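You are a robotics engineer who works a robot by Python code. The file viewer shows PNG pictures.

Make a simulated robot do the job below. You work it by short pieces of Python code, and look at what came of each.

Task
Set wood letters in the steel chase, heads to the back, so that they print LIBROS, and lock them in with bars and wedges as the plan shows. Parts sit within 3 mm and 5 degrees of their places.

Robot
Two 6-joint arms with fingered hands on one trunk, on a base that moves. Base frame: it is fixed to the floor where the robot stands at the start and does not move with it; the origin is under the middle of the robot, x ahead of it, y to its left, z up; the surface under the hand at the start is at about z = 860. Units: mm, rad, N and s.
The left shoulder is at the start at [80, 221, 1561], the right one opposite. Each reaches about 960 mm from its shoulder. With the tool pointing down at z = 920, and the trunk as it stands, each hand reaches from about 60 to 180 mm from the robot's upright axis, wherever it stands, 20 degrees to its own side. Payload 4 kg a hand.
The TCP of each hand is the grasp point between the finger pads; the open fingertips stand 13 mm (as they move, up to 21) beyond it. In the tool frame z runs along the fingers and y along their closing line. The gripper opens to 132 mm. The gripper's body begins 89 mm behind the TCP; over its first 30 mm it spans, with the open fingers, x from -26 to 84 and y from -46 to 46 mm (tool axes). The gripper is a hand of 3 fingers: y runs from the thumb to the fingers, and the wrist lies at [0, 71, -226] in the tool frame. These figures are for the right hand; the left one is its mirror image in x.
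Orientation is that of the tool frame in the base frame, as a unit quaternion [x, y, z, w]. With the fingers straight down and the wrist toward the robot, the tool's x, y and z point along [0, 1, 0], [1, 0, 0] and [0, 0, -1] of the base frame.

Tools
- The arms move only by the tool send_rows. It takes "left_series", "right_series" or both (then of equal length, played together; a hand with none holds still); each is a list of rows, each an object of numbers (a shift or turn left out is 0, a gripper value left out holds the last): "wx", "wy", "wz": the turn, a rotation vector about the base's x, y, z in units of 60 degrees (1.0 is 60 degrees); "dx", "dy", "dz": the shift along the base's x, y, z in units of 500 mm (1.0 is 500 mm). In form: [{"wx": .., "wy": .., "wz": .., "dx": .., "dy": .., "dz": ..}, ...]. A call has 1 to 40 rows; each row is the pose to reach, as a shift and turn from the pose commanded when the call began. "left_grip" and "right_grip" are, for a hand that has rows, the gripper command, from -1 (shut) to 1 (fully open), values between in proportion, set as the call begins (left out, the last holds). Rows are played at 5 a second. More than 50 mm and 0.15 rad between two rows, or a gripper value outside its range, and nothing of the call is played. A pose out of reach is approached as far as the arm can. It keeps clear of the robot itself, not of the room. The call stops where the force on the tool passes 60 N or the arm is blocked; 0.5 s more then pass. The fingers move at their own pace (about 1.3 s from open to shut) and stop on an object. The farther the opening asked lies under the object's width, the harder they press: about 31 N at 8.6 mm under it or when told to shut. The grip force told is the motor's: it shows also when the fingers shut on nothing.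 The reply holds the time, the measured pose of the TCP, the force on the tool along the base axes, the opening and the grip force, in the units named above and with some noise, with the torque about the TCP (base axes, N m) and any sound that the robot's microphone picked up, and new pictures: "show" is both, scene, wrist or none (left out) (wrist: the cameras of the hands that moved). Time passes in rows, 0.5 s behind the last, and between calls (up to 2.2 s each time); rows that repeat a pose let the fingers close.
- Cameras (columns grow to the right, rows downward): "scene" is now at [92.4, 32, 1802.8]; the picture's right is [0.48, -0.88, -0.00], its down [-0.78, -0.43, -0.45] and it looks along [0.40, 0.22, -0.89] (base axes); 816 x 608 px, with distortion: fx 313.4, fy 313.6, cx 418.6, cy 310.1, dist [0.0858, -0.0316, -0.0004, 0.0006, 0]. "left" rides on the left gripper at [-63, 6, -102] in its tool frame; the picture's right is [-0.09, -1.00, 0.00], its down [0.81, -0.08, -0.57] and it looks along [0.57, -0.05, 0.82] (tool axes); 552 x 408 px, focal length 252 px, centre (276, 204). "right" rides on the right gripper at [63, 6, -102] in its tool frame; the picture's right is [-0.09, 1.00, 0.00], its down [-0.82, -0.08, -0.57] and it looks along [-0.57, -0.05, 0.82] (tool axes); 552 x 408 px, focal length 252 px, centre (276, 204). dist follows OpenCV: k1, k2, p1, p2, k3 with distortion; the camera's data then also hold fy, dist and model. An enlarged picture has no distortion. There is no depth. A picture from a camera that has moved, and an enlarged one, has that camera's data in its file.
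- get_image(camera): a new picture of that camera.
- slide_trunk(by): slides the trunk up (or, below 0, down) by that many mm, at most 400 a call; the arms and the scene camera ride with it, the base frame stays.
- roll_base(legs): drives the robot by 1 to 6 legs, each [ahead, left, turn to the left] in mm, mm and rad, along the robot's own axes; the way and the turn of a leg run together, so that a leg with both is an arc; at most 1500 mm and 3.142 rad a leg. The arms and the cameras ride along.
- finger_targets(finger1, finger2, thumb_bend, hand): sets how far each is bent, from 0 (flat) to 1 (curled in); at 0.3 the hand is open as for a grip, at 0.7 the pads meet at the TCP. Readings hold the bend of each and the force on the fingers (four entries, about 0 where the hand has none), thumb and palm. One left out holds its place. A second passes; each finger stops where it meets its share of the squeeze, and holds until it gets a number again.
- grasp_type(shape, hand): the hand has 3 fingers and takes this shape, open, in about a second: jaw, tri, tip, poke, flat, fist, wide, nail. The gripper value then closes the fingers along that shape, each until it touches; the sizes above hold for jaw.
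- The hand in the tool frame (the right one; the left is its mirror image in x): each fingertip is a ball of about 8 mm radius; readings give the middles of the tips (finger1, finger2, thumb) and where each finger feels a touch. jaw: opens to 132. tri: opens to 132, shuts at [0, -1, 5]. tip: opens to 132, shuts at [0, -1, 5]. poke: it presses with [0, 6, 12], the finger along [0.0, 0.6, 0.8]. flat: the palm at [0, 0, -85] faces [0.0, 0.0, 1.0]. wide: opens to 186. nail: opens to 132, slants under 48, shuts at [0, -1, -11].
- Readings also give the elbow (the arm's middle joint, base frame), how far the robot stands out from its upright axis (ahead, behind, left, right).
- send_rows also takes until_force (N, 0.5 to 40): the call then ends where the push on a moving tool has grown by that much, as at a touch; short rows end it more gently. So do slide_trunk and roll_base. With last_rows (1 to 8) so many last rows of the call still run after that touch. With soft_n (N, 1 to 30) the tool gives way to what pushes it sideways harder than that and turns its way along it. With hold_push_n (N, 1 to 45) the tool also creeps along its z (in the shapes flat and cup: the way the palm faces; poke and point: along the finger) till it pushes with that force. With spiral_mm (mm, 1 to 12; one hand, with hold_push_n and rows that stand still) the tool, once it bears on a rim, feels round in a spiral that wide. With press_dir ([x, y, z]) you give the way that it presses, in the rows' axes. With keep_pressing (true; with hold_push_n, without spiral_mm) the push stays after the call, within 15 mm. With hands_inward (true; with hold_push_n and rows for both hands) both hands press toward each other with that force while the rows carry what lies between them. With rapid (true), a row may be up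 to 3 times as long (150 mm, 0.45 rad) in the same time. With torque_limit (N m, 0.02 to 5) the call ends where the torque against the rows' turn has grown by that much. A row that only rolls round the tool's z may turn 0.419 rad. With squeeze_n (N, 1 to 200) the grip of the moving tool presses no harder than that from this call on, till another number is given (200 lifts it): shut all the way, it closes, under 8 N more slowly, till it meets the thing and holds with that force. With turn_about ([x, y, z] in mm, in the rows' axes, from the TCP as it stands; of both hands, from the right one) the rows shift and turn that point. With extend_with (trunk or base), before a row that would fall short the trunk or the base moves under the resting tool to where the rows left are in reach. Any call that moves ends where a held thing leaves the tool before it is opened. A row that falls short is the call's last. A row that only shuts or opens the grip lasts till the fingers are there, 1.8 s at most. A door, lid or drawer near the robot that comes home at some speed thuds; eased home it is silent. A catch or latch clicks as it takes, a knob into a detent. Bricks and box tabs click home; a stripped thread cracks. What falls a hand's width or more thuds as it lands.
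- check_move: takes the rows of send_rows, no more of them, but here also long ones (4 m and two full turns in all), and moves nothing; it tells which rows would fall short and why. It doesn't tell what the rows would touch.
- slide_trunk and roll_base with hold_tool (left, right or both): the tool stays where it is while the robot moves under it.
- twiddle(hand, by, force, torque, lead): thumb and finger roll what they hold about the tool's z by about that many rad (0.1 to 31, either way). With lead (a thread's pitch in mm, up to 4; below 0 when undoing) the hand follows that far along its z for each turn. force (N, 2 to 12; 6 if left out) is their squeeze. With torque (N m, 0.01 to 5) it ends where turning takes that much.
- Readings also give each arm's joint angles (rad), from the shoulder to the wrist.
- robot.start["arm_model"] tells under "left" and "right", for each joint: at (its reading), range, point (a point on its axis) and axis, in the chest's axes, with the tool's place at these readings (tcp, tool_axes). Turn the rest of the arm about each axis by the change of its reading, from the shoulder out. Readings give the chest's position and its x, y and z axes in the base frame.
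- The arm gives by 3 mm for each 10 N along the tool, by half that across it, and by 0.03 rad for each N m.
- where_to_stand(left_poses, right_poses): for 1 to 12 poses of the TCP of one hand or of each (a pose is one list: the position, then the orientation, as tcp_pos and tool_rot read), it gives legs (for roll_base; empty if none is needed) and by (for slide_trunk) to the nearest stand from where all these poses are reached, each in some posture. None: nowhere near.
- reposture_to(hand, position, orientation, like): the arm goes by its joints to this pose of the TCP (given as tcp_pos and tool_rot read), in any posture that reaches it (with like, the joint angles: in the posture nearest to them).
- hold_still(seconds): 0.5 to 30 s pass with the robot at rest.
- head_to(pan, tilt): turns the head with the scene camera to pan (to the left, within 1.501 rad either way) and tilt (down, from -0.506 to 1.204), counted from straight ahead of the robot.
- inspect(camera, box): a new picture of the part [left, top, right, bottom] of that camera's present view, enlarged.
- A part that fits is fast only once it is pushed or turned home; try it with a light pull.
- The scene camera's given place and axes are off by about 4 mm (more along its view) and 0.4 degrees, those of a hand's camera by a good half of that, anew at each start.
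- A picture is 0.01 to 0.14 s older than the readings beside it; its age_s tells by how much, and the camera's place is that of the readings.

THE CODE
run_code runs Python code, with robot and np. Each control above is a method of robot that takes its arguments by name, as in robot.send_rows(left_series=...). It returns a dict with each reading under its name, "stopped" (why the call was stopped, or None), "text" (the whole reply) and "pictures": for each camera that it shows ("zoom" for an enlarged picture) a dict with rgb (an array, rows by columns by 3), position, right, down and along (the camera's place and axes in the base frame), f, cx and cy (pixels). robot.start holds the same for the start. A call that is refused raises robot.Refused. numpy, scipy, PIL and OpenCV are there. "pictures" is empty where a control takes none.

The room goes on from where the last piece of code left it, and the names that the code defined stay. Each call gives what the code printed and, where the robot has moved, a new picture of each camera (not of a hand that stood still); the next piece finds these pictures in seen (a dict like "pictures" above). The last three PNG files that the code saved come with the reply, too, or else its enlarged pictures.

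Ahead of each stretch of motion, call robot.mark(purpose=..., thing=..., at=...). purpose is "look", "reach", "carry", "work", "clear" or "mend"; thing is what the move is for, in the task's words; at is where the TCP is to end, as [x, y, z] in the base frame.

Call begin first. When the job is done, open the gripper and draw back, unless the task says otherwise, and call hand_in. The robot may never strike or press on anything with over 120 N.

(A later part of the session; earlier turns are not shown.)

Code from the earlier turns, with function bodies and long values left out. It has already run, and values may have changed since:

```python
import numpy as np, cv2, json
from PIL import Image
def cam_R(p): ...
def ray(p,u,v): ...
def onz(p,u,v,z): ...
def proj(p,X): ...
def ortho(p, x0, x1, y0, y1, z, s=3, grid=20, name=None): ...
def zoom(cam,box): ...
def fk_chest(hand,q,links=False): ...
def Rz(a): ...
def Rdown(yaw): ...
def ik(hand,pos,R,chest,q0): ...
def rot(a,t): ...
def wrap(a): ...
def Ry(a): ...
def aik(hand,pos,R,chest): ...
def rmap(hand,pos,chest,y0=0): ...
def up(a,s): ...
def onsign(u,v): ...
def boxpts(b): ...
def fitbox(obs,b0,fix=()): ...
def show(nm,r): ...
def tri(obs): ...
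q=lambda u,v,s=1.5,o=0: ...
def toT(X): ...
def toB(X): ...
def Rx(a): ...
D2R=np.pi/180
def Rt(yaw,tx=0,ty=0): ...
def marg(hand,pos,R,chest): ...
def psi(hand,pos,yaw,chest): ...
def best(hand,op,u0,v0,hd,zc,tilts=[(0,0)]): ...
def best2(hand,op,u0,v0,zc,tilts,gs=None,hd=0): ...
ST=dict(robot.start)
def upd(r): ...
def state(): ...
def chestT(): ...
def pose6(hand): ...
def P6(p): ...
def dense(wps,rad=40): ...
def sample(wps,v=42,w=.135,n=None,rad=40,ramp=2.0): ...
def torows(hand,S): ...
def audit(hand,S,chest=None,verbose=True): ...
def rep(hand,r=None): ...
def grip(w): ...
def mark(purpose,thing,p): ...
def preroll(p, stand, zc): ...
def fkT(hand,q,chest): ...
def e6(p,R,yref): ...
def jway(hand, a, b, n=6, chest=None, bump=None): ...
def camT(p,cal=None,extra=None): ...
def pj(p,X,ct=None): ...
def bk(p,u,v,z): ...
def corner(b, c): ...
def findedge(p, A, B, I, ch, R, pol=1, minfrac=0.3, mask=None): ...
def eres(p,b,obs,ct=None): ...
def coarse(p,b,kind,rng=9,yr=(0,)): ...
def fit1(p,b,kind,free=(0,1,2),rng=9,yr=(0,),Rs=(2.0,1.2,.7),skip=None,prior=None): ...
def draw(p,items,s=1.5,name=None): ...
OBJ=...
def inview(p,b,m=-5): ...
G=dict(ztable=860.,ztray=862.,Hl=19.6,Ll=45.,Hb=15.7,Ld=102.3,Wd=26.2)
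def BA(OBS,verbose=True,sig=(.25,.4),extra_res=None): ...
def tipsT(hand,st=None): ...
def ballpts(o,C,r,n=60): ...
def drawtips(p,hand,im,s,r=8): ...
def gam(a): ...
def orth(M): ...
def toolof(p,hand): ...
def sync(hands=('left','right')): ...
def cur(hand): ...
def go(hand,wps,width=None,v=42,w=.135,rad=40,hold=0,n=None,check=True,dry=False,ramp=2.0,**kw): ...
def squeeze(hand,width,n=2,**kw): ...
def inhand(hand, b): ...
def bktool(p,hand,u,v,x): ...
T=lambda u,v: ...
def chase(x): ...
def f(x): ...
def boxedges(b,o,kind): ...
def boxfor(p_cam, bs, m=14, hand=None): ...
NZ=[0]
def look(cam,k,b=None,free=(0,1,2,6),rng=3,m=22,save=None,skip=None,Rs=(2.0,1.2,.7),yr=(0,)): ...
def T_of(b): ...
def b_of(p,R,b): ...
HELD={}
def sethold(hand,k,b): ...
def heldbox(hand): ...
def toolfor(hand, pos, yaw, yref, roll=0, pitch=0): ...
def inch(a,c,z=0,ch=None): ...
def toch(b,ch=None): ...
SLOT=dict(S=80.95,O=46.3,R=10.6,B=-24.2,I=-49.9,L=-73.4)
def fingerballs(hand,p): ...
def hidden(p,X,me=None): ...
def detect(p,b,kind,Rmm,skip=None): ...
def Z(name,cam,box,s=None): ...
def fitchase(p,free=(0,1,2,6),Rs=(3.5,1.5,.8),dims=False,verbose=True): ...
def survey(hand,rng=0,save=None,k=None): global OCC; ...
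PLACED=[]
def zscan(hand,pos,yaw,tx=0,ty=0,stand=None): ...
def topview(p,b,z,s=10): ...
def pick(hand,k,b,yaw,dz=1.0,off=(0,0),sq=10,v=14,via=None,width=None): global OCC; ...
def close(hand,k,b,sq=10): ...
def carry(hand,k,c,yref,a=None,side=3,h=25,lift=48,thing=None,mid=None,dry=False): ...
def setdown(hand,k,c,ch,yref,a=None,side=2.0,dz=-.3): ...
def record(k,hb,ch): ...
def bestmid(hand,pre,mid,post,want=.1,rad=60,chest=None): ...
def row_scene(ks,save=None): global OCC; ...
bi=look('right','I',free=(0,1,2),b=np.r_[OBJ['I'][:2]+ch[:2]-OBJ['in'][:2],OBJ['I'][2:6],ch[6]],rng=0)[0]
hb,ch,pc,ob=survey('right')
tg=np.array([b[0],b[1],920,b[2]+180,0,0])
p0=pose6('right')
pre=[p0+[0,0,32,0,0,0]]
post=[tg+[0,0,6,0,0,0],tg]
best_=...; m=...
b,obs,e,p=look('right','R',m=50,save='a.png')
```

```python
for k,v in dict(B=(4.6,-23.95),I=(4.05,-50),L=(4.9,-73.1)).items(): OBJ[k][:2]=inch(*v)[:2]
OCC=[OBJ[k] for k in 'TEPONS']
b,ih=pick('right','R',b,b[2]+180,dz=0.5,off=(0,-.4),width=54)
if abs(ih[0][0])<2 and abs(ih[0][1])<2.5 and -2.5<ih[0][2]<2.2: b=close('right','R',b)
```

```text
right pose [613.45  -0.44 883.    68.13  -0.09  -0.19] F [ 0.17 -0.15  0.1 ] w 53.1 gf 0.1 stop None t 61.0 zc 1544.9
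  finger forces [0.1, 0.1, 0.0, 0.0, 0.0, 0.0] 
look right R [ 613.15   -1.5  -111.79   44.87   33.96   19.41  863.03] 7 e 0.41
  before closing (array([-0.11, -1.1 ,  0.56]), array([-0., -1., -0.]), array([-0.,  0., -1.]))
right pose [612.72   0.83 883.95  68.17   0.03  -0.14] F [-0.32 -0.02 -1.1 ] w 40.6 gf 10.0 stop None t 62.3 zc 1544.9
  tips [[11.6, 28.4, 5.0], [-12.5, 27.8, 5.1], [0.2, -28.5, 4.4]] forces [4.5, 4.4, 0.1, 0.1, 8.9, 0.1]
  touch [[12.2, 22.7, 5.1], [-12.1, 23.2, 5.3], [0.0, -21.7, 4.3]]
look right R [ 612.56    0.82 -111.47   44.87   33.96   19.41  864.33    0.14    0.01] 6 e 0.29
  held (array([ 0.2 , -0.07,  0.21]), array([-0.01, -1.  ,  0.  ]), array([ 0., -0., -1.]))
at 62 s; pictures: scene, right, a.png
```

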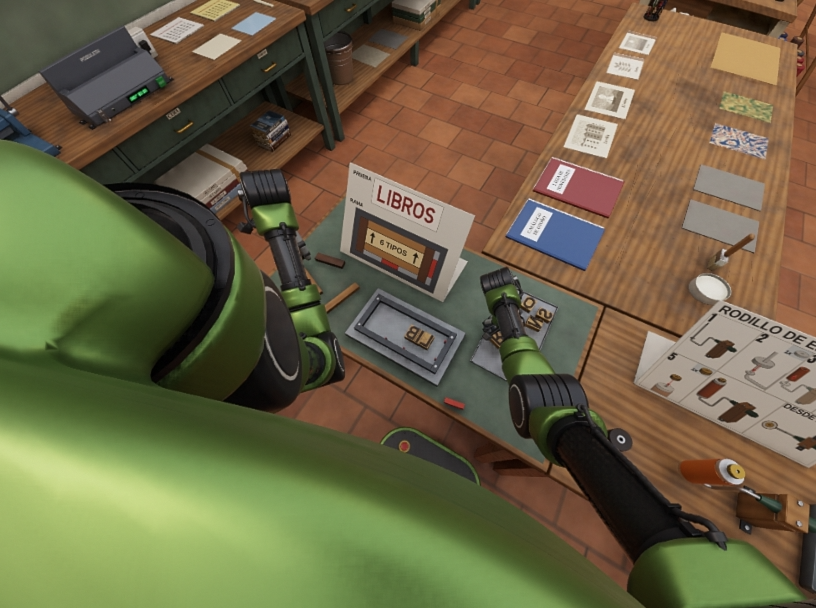

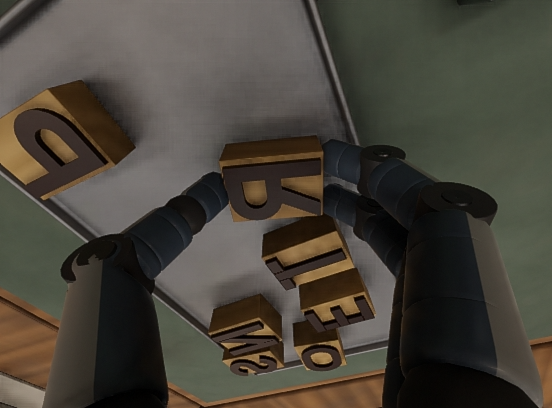

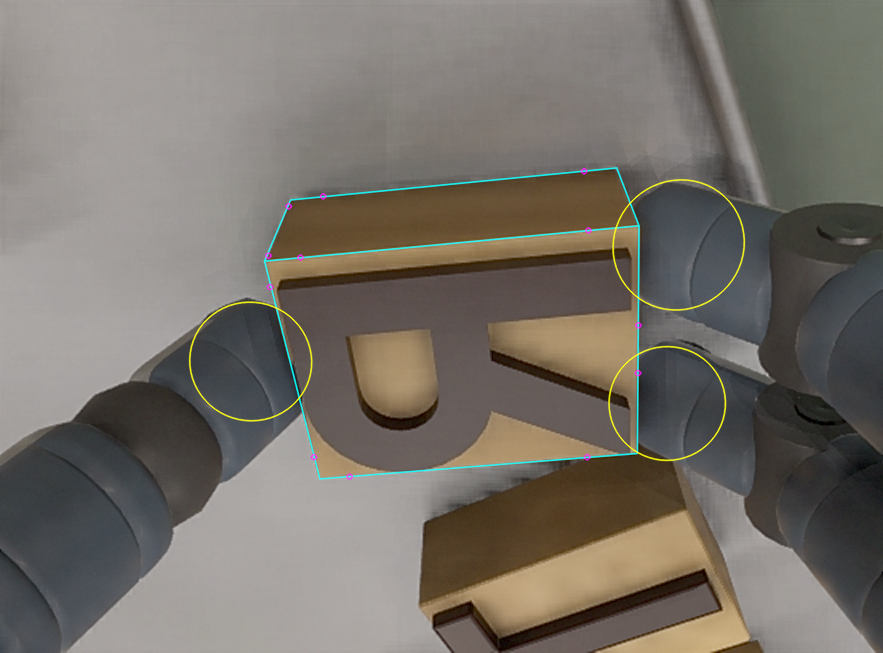

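```python
def survey(hand,rng=0,save=None,free=(0,1,2,6,8)):
    global OCC
    hb0=heldbox(hand);k=HELD[hand][0];OCC=[OBJ[j] for j in PLACED if j!=k]
    hb,obs,e,p=look(hand,k,hb0,free=free,rng=rng,Rs=(1.2,.8,.6))
    if e<.8 and len(obs)>=5: sethold(hand,k,hb)
    else: print('  (kept earlier hold)');hb=hb0
    OCC=OCC+[hb];NZ[0]+=1;pc=Z('k%d'%NZ[0],hand,[0,0,552,408])
    ch,ob,tw=fitchase(pc,free=(0,1,2,6,7,8));print('in chase',toch(hb,ch),'tilt',hb[7:],'in hand',inhand(hand,hb)[0])
    if save: Image.fromarray(gam(draw(pc,[(tw[j],ob[j]) for j in tw]+[(hb,None)],2.2))).save(save)
    return hb,ch,pc,ob
def rel(cam,k,ch,skip=None):
    b=np.array(OBJ[k]);t=toch(b);b[:2]=inch(t[0],t[1],0,ch)[:2];b[6]=ch[6]
    b2=look(cam,k,b,free=(0,1,2),rng=0,Rs=(1.2,.8,.6),skip=skip)[0];print('  ',k,toch(b2,ch));return b2
SLOT['R']=10.4;A0=4.4
carry('right','R',SLOT['R'],180,side=4)
hb,ch,pc,ob=survey('right',save='a.png');rel('right','B',ch);
```

```text
min margin 0.04 every row is in reach
right pose [497.28 275.64 923.   178.26  -0.15  -0.28] F [0.02 0.51 0.2 ] w 40.7 gf 9.6 stop None t 66.6 zc 1544.9
look right R [497.49 275.67  -1.57  44.87  33.96  19.41 903.15   0.28  -0.3 ] 7 e 0.41
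chase [493.97 260.84  -1.16 105.08 251.89  15.66 879.29   0.09   0.13] {'in': 6, 'out': 3} e 0.30
in chase [ 3.22 14.9  23.86 -0.41] tilt [ 0.28 -0.3 ] in hand [ 0.06 -0.11  0.43]
look right B [497.98 237.98  -1.    44.87  33.95  19.41 879.29] 3 e 0.47
   B [  4.47 -22.78   0.     0.16]
at 67 s; pictures: scene, right, a.png
```

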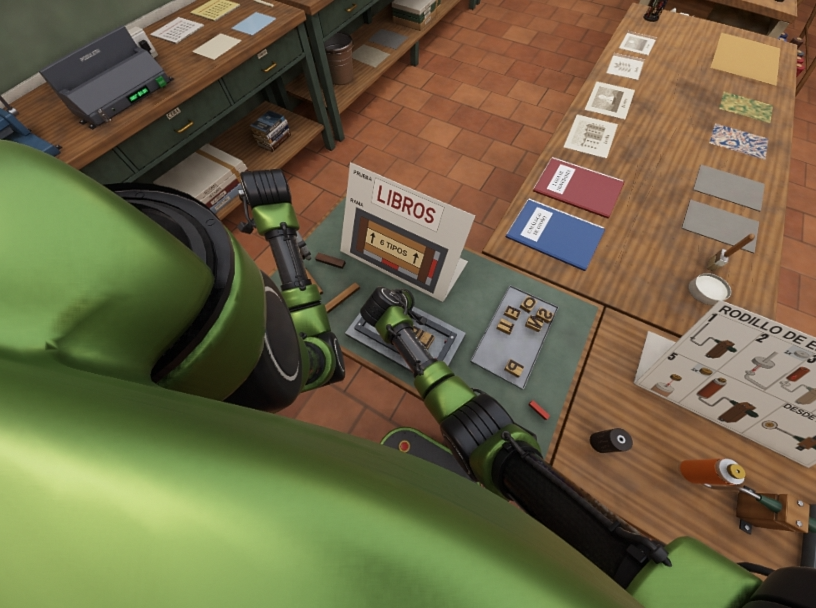

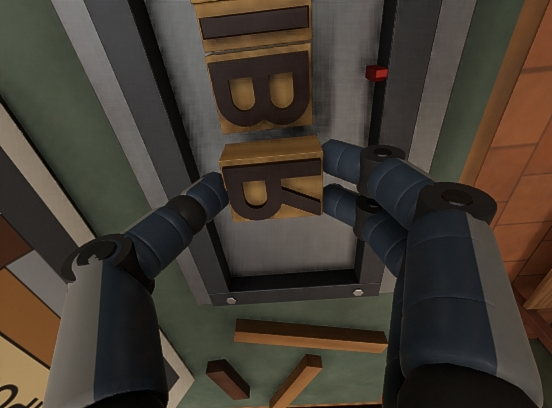

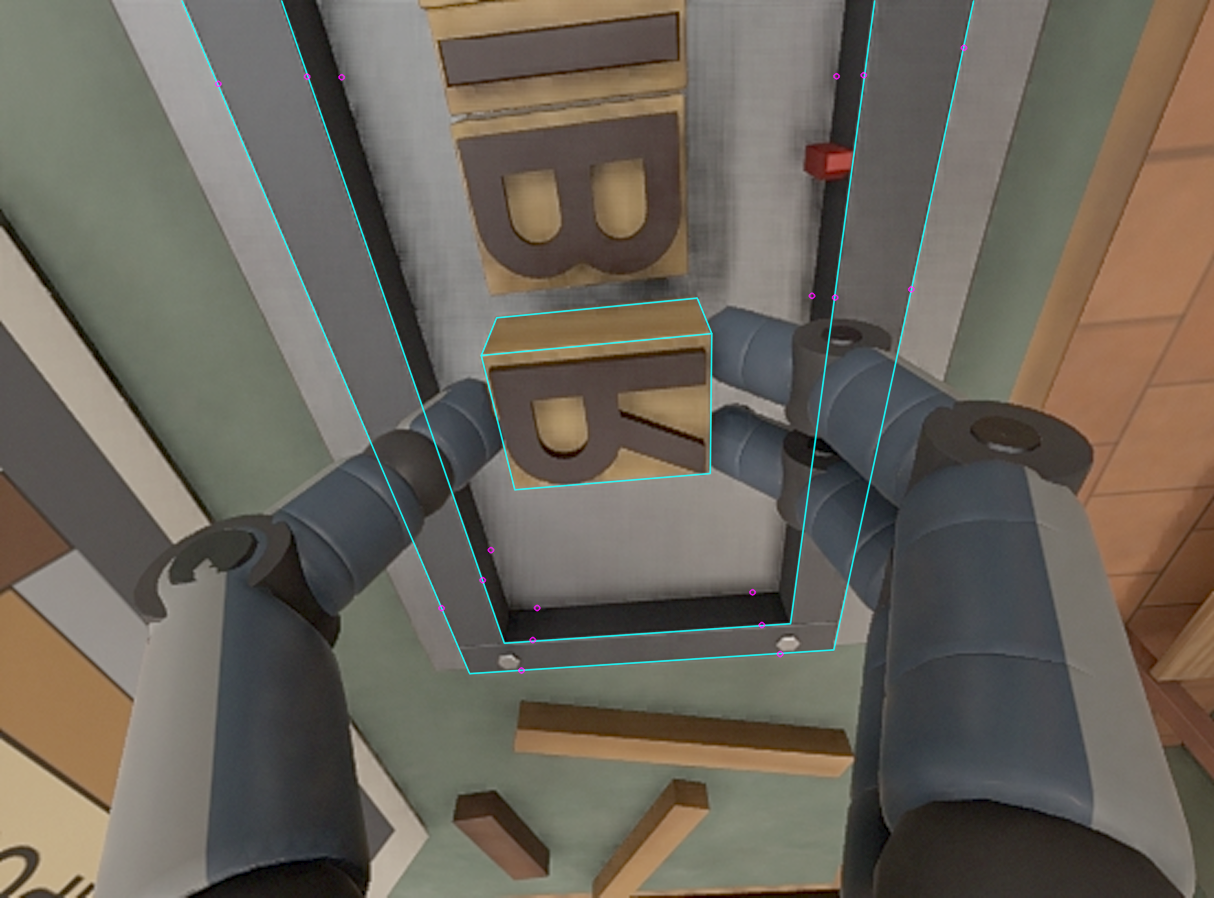

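```python
setdown('right','R',11.3,ch,180,a=4.0,side=2.5,dz=.1)
OBJ['in'][3:6]=[104.7,250.7,15.4];G['wall']=17.5
hb,ch,pc,ob=survey('right');rel('right','B',ch)
Z('v1','right',[170,30,380,240],2);
```

```text
right pose [497.42 269.92 899.8  178.72  -0.08  -0.01] F [-0.75 -0.12  0.5 ] w 40.7 gf 9.9 stop None t 68.2 zc 1543.6
  mean force [-0.26  0.29 -0.49]
look right R [497.62 269.69  -0.98  44.87  33.96  19.41 880.21   0.01  -0.27] 3 e 0.02
  (kept earlier hold)
chase [493.25 259.02  -1.11 104.7  250.7   15.4  879.4    0.24   0.25] {'in': 6, 'out': 3} e 0.30
in chase [ 4.18 10.93  0.56  0.  ] tilt [ 0.01 -0.37] in hand [ 0.06 -0.11  0.43]
look right B [497.39 234.98  -0.92  44.87  33.95  19.41 879.4 ] 0 e 9.00
   B [  4.6  -23.95   0.     0.19]
at 68 s; pictures: scene, right, v1.png
```

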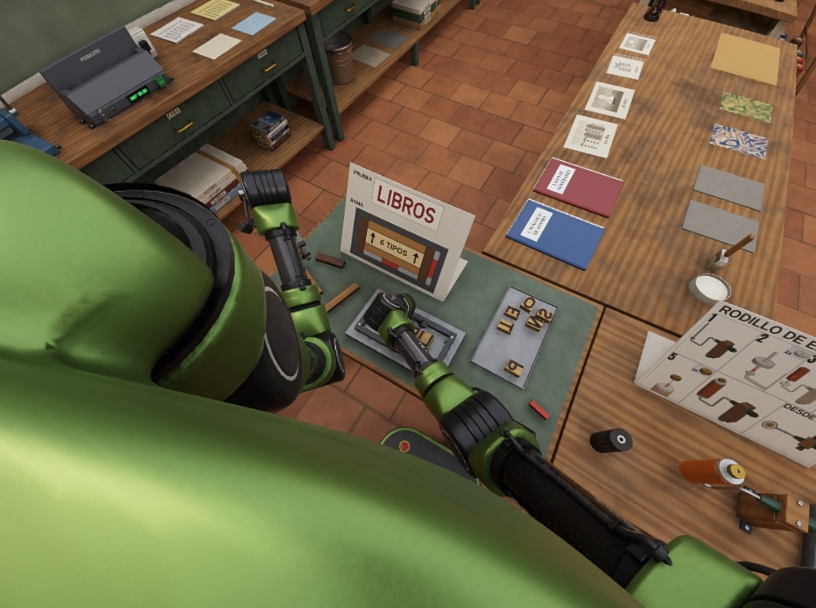

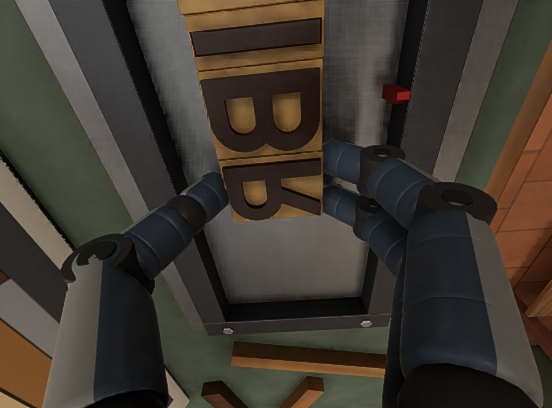

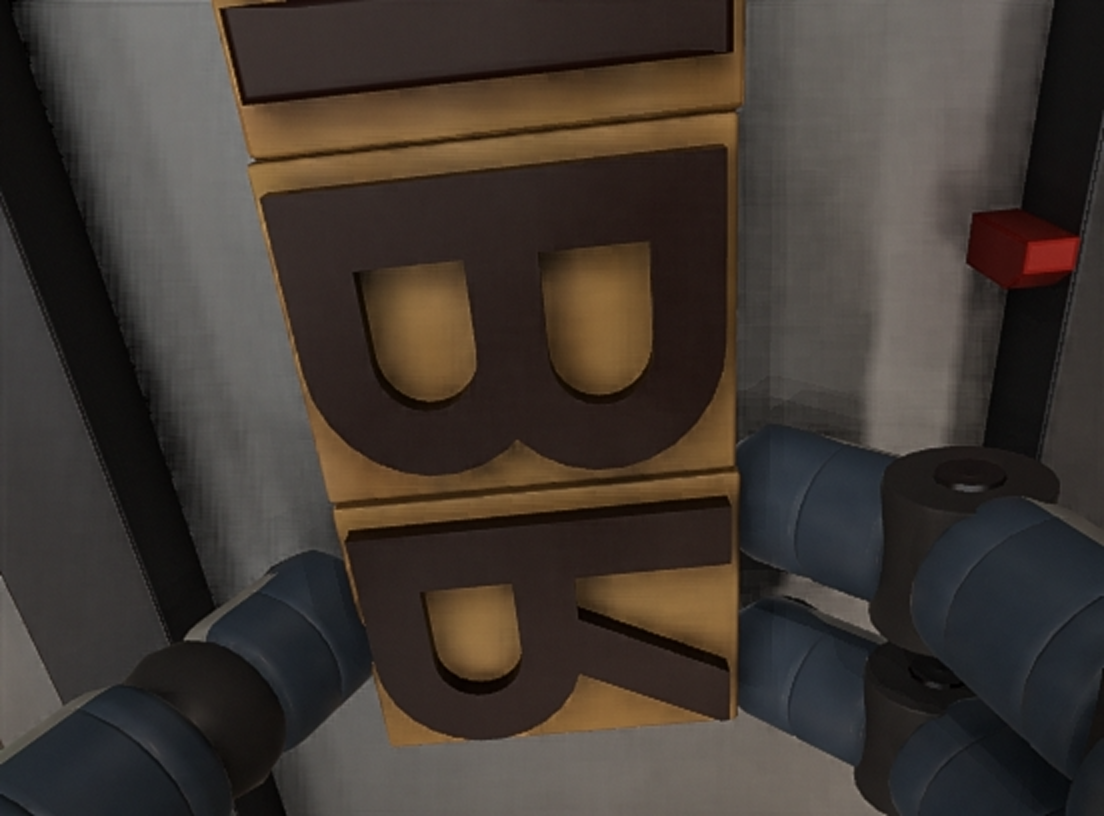

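```python
record('R',hb,ch)
mark('clear','letter R',pose6('right')+[0,0,45,0,0,0])
squeeze('right',51,n=1)
b=OBJ['O'];tg=np.array([b[0],b[1],1050,b[2]+180,0,0]);p0=pose6('right')
mark('reach','letter O',(b[0],b[1],885))
go('right',[p0+[0,0,55,0,0,0],tg],rad=35,ramp=3)
r=upd(robot.slide_trunk(by=-122));sync();rep('right');rep('left')
OCC=[OBJ[k] for k in 'TENS']
b,obs,e,p=look('right','O',m=50,save='a.png');print(inhand('right',b))
OCC=[b]+[OBJ[k] for k in 'TNS'];bE=look('right','E',m=20)[0]
OCC=[b]+[OBJ[k] for k in 'TEN'];bS=look('right','S',m=20)[0]
out=row_scene(['R','B','I','L'],'b.png');
```

```text
right pose [497.44 270.05 900.01 178.74  -0.07  -0.02] F [-1.04 -0.05  0.1 ] w 50.1 gf 0.0 stop None t 69.3 zc 1543.6
  tips [[11.9, 34.2, 6.4], [-11.8, 33.1, 4.8], [0.2, -33.8, 4.5]] forces [0.0, 0.0, 0.0, 0.0, 0.0, 0.0]
right pose [ 775.75  -36.6  1051.32  169.18   -0.15    0.43] F [-0.7   0.48  0.4 ] w 50.1 gf 0.1 stop None t 72.8 zc 1544.1
right pose [774.9  -36.48 929.68 169.14  -0.08   0.37] F [-0.63 -0.05 -0.2 ] w 50.1 gf 0.1 stop None t 74.8 zc 1421.0
left pose [ 491.77  595.75  988.44 -112.33   -0.08    0.32] F [ 0.51 -0.02 -1.2 ] w 97.9 gf 14.2 stop None t 74.8 zc 1421.0
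look right O [775.27 -39.33  -9.81  44.87  35.83  19.41 863.41] 7 e 0.25
(array([ 2.42, -0.96, 46.88]), array([-0.02, -1.  , -0.  ]), array([ 0.01,  0.  , -1.  ]))
look right E [720.67  -4.79  89.83  44.87  29.85  19.41 863.15] 3 e 0.17
look right S [761.15 -96.72  85.67  44.87  31.88  19.41 863.64] 3 e 0.06
chase [492.39 261.47  -1.21 104.7  250.7   15.4  879.     0.     0.  ] {'in': 6, 'out': 4} e 1.20
  R [4.38 8.79 0.11] 5 e 0.42
  B [  4.65 -25.8    0.03] 5 e 0.50
  I [  4.08 -50.     0.08] 3 e 0.29
  L [  4.97 -73.78  -0.14] 6 e 0.35
at 75 s; pictures: scene, right, left, a.png, b.png
```

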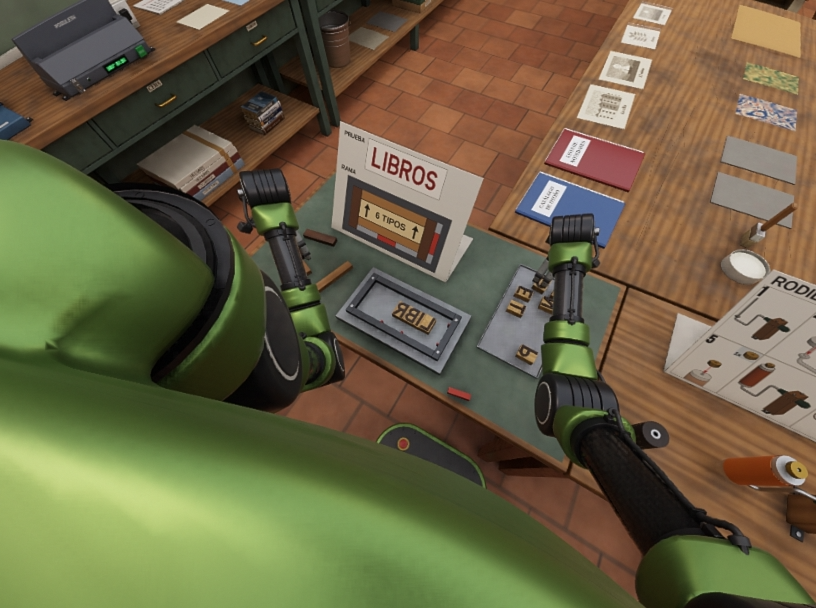

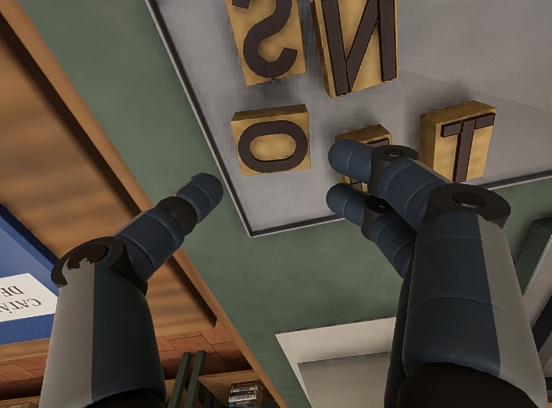

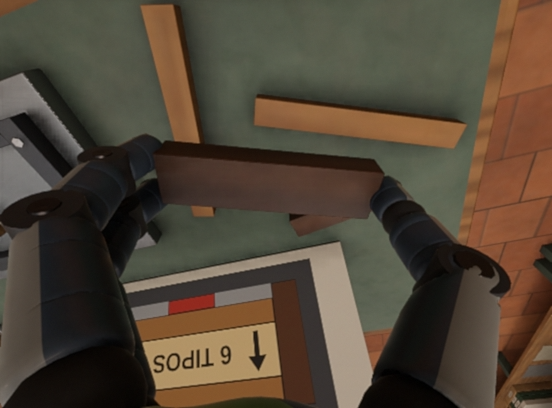

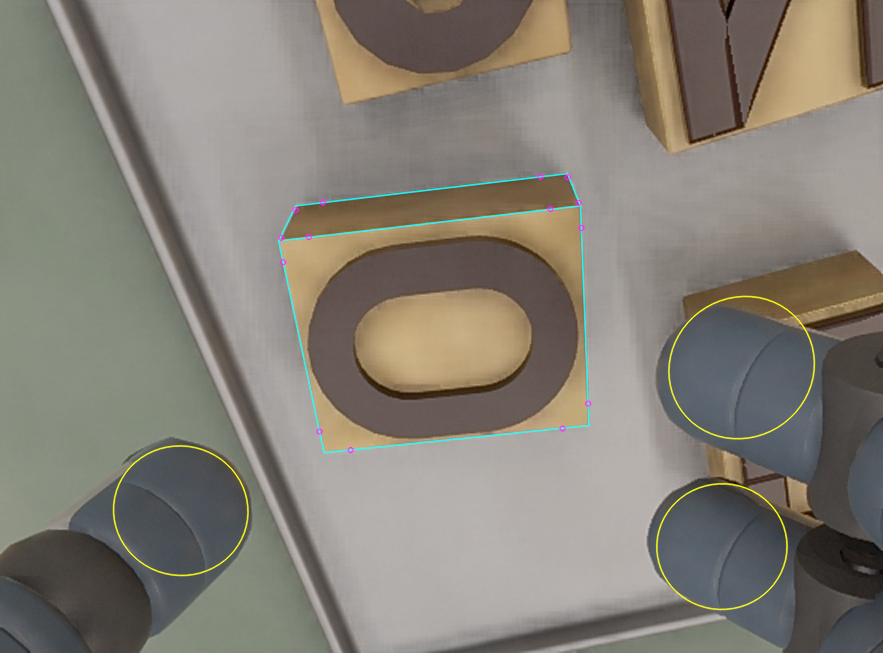

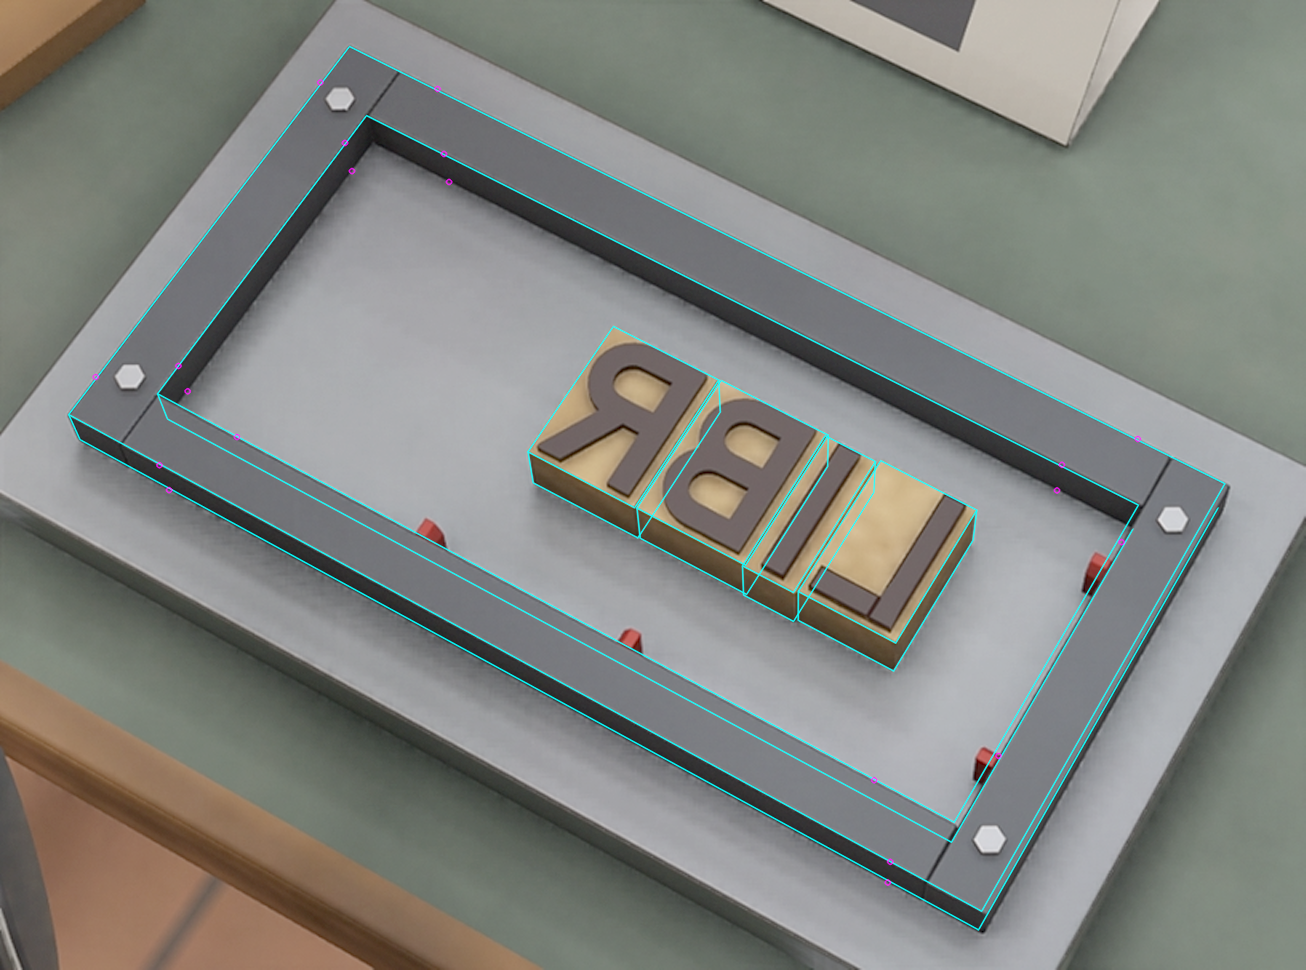

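```python
OCC=[]
hb1=look('left','d1',np.r_[0,0,0,OBJ['d1'][3:6],0,0,0]*0+b_of(cur('left')[0]+cur('left')[1]@np.array([-.55,.16,15.5]),Rz((pose6('left')[3]+180)*D2R),OBJ['d1']),free=(0,1,2,6,7,8),rng=0)[0];print('d1 in hand',inhand('left',hb1),ST['left_fingertips'],ST.get('left_touch'))
OCC=[OBJ[k] for k in 'TENS'];yaw=b[2]+180;top=corner(b,(0,0,1))[0];ey=Rt(yaw)[:,1]
W=lambda off,dz:(*(top-ey*off+[0,0,dz]),yaw,0,0)
mark('reach','letter O',W(6.6,1.3))
go('right',[W(1.0,22),W(1.3,9),W(6.6,1.3)],v=9,rad=5)
print(ST['right_finger forces'],ST.get('right_touch'))
b0=b.copy();b0[:2]-=ey[:2]*3.4
b,obs,e,p=look('right','O',b0,rng=2,m=50,save='a.png');ih=inhand('right',b);print(ih)
```

```text
look left d1 [490.69 595.51  67.51 103.46  26.54  15.52 974.33  -0.22  -0.15] 6 e 0.39
d1 in hand (array([-0.96,  0.68, -1.41]), array([ 0., -1., -0.]), array([ 0.,  0., -1.])) [[-11.6, 57.7, 5.7], [11.4, 58.0, 6.3], [0.4, -56.5, 4.3]] [[-12.3, 53.5, 6.4], [12.6, 52.3, 6.3], [-0.1, -51.3, 3.8]]
right pose [781.6  -41.41 885.14 170.07  -0.11   0.14] F [ 0.05 -1.04  1.4 ] w 50.1 gf 0.0 stop None t 76.9 zc 1422.7
[0.1, 0.1, 0.1, 0.0, 1.7, 0.0] [None, None, [1.6, -36.2, 13.9]]
look right O [778.91 -40.9  -11.25  44.87  35.83  19.41 864.49] 7 e 0.24
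(array([-0.04,  2.74,  1.24]), array([ 0.02, -1.  , -0.  ]), array([ 0.,  0., -1.]))
at 77 s; pictures: scene, right, a.png
```

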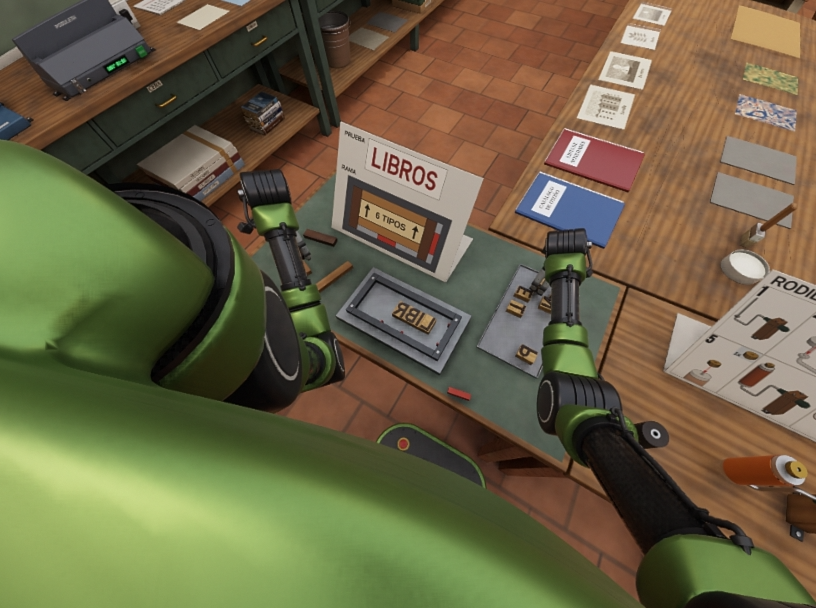

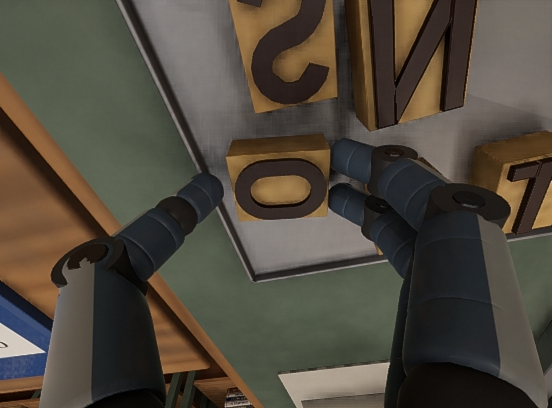

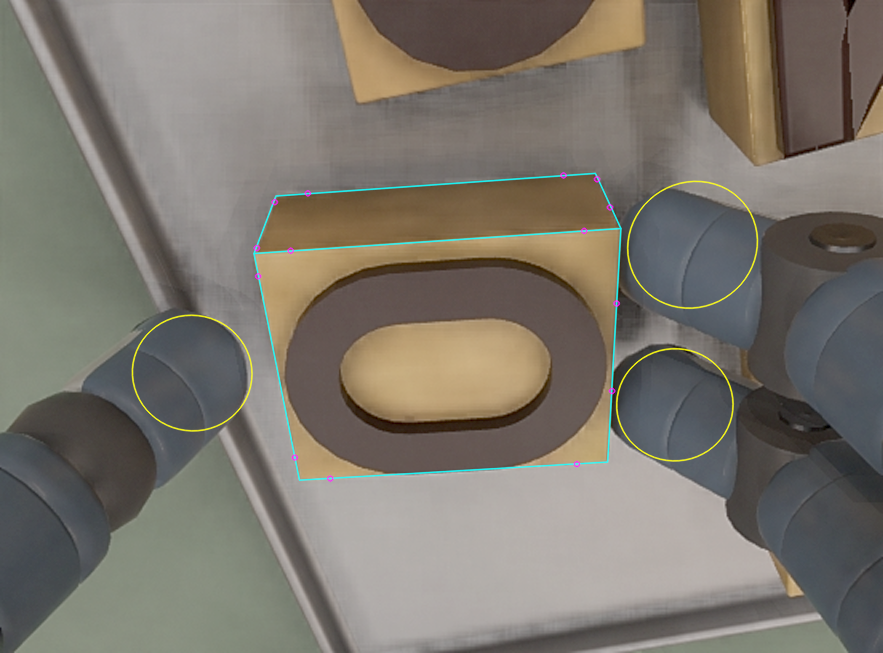

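```python
b[:2]-=ey[:2]*2.7
b=close('right','O',b)
```

```text
right pose [783.75 -41.7  884.19 169.98  -0.13   0.  ] F [ 0.27 -0.17 -0.2 ] w 41.7 gf 9.9 stop None t 78.3 zc 1422.6
  tips [[11.6, 27.9, 4.5], [-12.2, 28.3, 5.4], [-0.6, -28.4, 2.3]] forces [4.8, 4.7, 0.0, 0.0, 9.5, 0.0]
  touch [[12.4, 21.6, 4.2], [-10.8, 21.9, 4.9], [-0.2, -22.6, 2.9]]
look right O [784.3  -41.94 -11.15  44.87  35.83  19.41 864.62   0.19  -0.15] 6 e 0.19
  held (array([ 0.21, -0.53,  0.15]), array([ 0.02, -1.  , -0.  ]), array([ 0.,  0., -1.]))
at 78 s; pictures: scene, right, a.png
```

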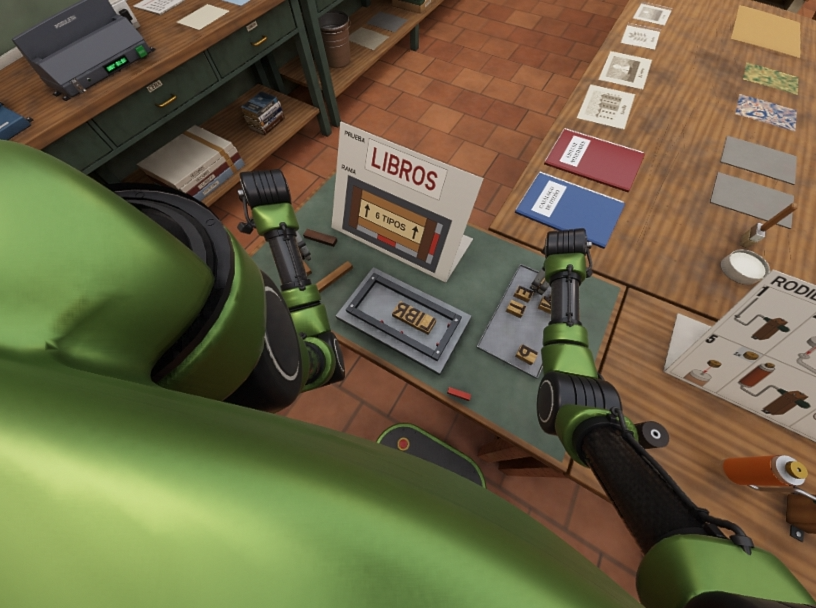

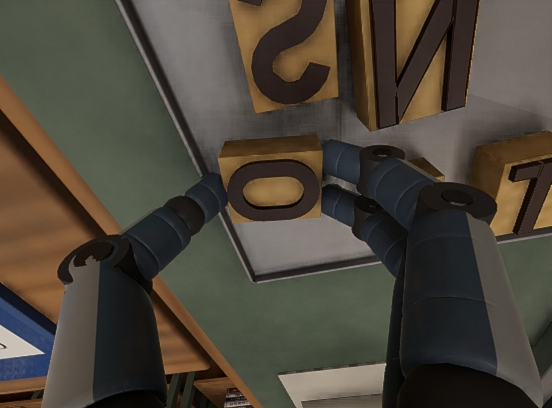

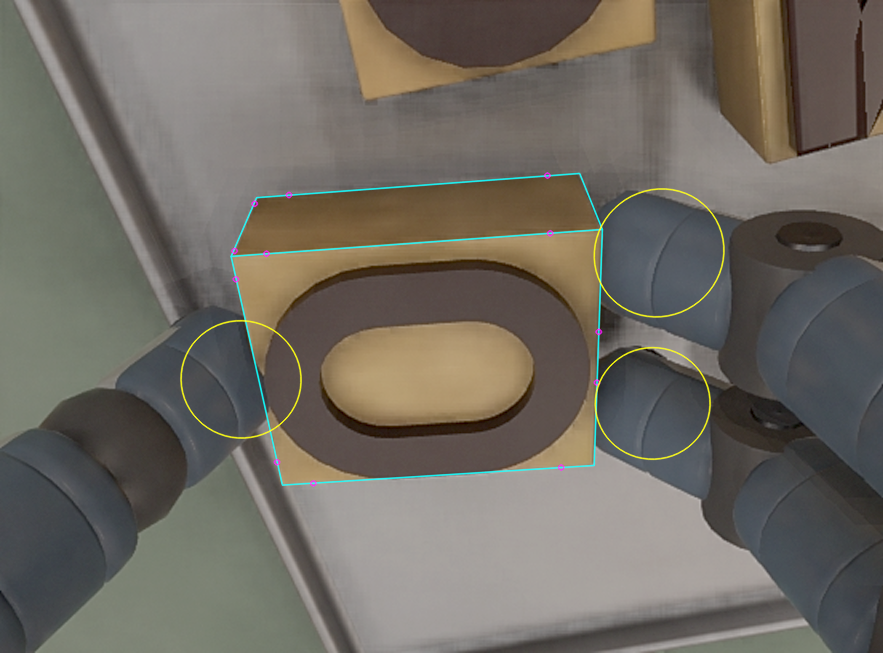

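```python
def links(hand,p6,chest=None):
    chest=chest or chestT();q=aik(hand,p6[:3],Rt(*p6[3:]),chest)[0][0];p,R,pts=fk_chest(hand,q,True)
    P=np.vstack([pts[[1,3,4,5,6]],p-R[:,2]*140,p]);return P@chest[1].T+chest[0]
def armgap(pl,pr,chest=None):
    f=lambda P:np.vstack([np.linspace(a,b,12) for a,b in zip(P[:-1],P[1:])]);A=f(links('left',P6(pl),chest));B=f(links('right',P6(pr),chest))
    d=np.linalg.norm(A[:,None]-B[None],axis=2);i=np.unravel_index(d.argmin(),d.shape);return round(d.min()),i[0]/12,i[1]/12
print(armgap(pose6('left'),(497,275,923,179)),armgap(pose6('left'),(497,310,930,179)),armgap(pose6('left'),(498,345,930,179)),armgap(pose6('left'),(498,345,900,179)))
print(links('left',pose6('left')))
SLOT['O']=45.0
S=carry('right','O',SLOT['O'],180,side=4,dry=True)
t=robot.check_move(right_series=torows('right',sample([pose6('right'),(784,-42,935,170),(498,347,930,179),(498,347,899,179)])))['text'];print(t)
```

```text
(164, np.float64(2.0833333333333335), np.float64(2.9166666666666665)) (138, np.float64(2.1666666666666665), np.float64(2.9166666666666665)) (111, np.float64(2.25), np.float64(2.9166666666666665)) (107, np.float64(2.1666666666666665), np.float64(2.9166666666666665))
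[[ 163.62  229.74 1422.72]
 [ 244.68  311.22 1063.76]
 [ 324.03  391.5  1089.54]
 [ 462.54  531.78 1212.85]
 [ 480.07  573.51 1159.36]
 [ 490.04  597.36 1127.48]
 [ 491.08  597.38  987.48]]
right 17 rows; margins [0.44 0.42 0.41 0.45 0.48 0.52 0.56 0.61 0.65 0.64 0.62 0.61 0.59 0.59 0.58 0.59 0.6 ] 
  max dq [0.06 0.03 0.   0.09 0.02 0.08 0.05] q end [-1.1   0.59  0.    1.14 -0.62 -1.4  -2.04]
min margin 0.41 every row is in reach
every row is in reach
right fingertips at the last pose, as now bent (base frame): [[372.0, 440.0, 893.0], [367.0, 463.0, 893.0], [425.0, 464.0, 895.0]]
at 78 s; pictures: scene
```

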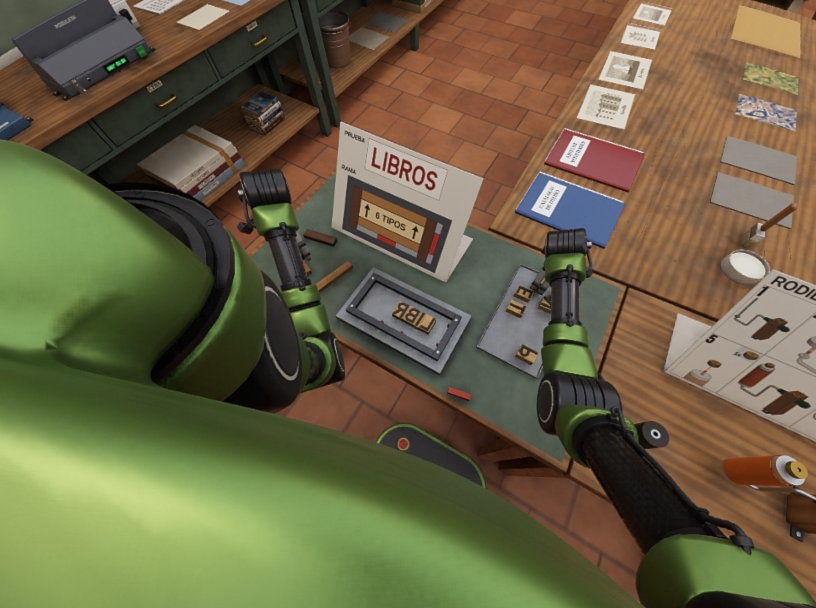

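```python
tg=toolfor('right',inch(A0,SLOT['O']+4,25),OBJ['in'][2],180);p0=pose6('right')
SR=sample([p0,p0+[0,0,48,0,0,0],tg+[0,0,9,0,0,0],tg],rad=28,v=38,ramp=3);SR=np.vstack([SR,SR[-1:]])
pl=pose6('left');Lp=np.r_[385,670,pl[2],pl[3]+12,0,0];SL=sample([pl,Lp],n=len(SR)-4,ramp=4);SL=np.vstack([SL]+[SL[-1:]]*4)
print(armgap(Lp,(498,345,900,179)),audit('left',SL,verbose=False)[0].min())
mark('carry','letter O',tg-[0,4,25,0,0,0])
r=upd(robot.send_rows(left_series=torows('left',SL),right_series=torows('right',SR)));sync();rep('right');rep('left')
for k,v in dict(R=(4.3,10.0),B=(4.6,-24.7),I=(4.05,-49.8),L=(4.9,-73.0)).items(): OBJ[k][:2]=inch(*v)[:2]
hb,ch,pc,ob=survey('right',save='a.png');bn=rel('right','R',ch);
```

```text
(175, np.float64(2.0833333333333335), np.float64(2.9166666666666665)) 0.14503094579442566
right pose [495.8  309.98 923.66 179.96  -0.37   0.  ] F [-0.1  -0.39 -0.7 ] w 41.6 gf 9.8 stop None t 82.1 zc 1422.0
left pose [ 384.8   670.7   987.61 -100.48   -0.08   -0.62] F [-0.95  0.34 -0.2 ] w 97.9 gf 13.7 stop None t 82.1 zc 1422.0
look right O [496.51 310.01  -1.28  44.87  35.83  19.41 903.91   0.19  -0.13] 7 e 0.47
chase [493.   260.54  -1.27 104.7  250.7   15.4  879.47   0.12   0.14] {'in': 6, 'out': 3} e 0.26
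in chase [ 2.41 49.53 24.44 -0.01] tilt [ 0.19 -0.13] in hand [ 0.02 -0.66  0.34]
look right R [497.4  270.28  -1.25  44.87  33.96  19.41 879.47] 3 e 0.26
   R [4.18 9.83 0.   0.03]
at 82 s; pictures: scene, right, left, a.png
```

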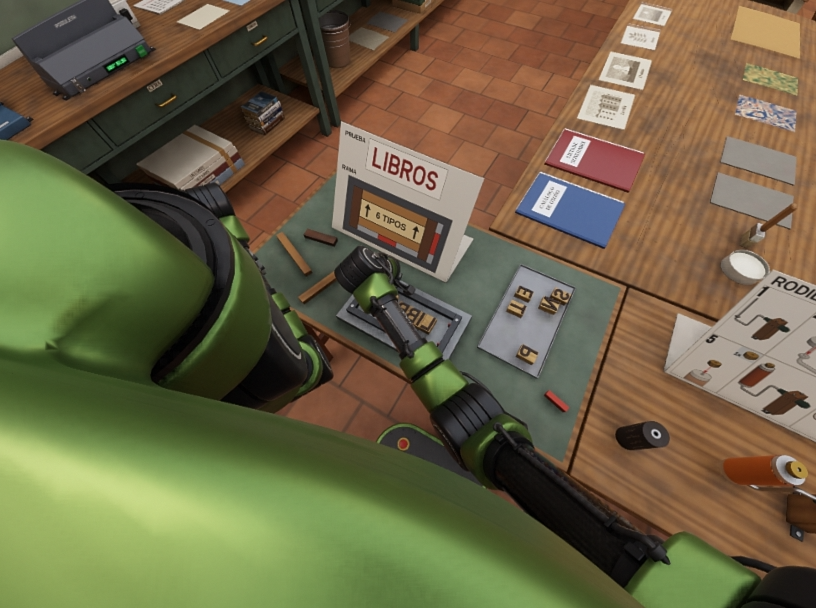

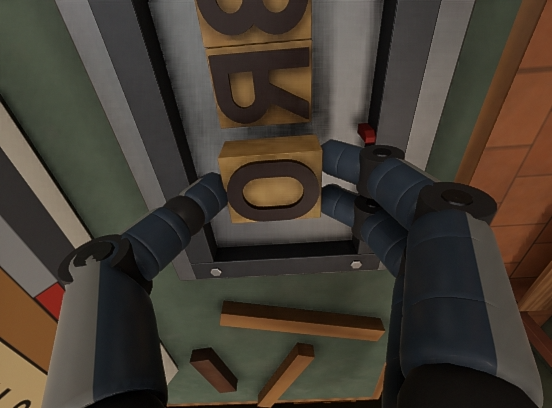

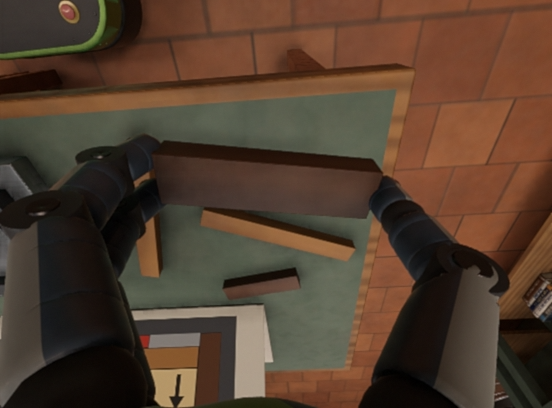

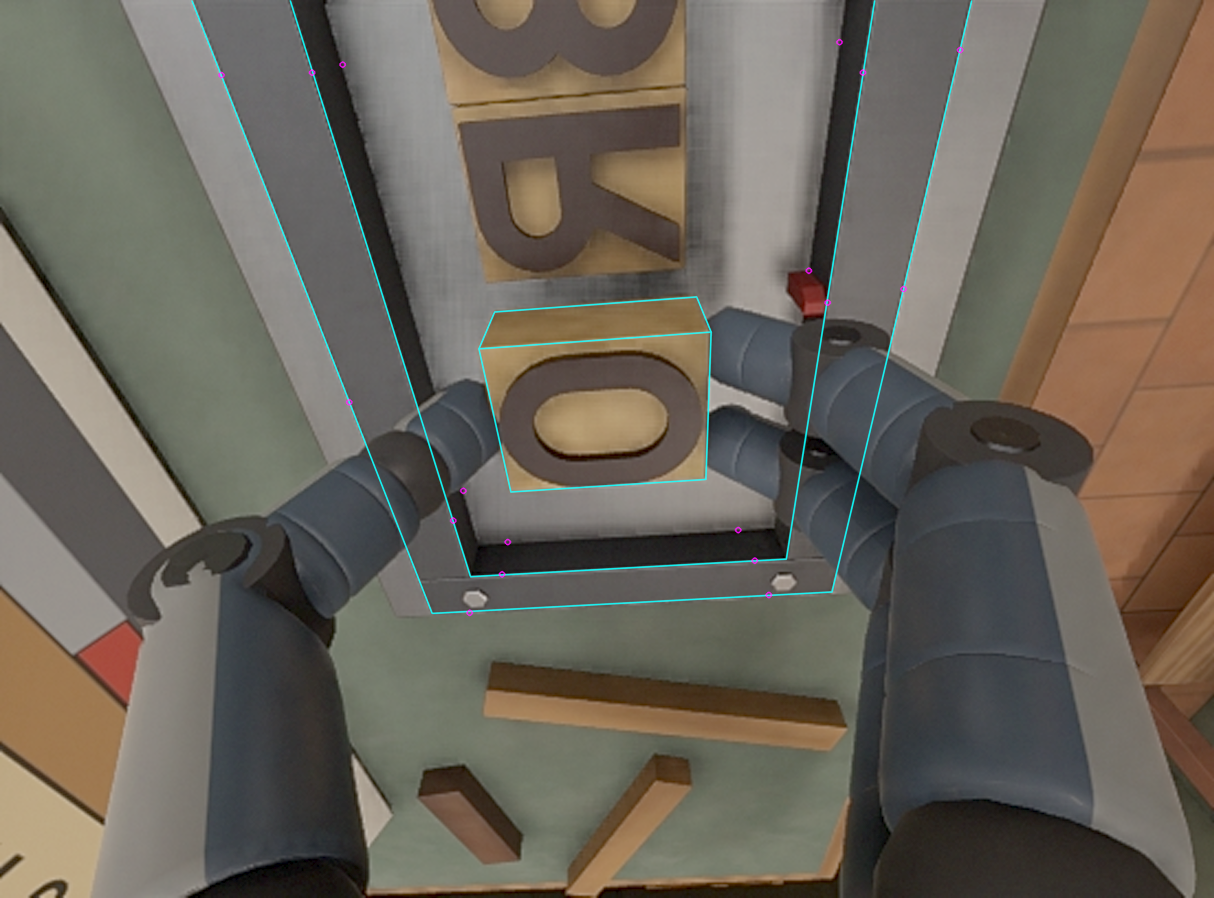

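```python
print('leg',toT(onz(seen['left'],288,50,0)),toT(onz(seen['left'],303,50,0)))
setdown('right','O',45.3,ch,180,a=4.2,side=2.5,dz=0)
hb,ch,pc,ob=survey('right')
Z('v1','right',[170,30,380,240],1.5);
```

```text
leg [384.52 714.77   0.  ] [389.56 769.97   0.  ]
right pose [498.01 306.32 899.46 180.06  -0.35   0.  ] F [-0.66  1.5   3.4 ] w 41.7 gf 10.0 stop None t 83.8 zc 1422.1
  mean force [-0.17  0.77  2.69]
look right O [498.66 306.43  -1.02  44.87  35.83  19.41 880.22   0.18   0.3 ] 3 e 0.02
  (kept earlier hold)
chase [493.91 259.57  -1.09 104.7  250.7   15.4  880.32   0.06   0.15] {'in': 6, 'out': 3} e 0.23
in chase [ 3.92 46.88 -0.61 -0.08] tilt [ 0.18 -0.16] in hand [ 0.02 -0.66  0.34]
at 84 s; pictures: scene, right, v1.png
```

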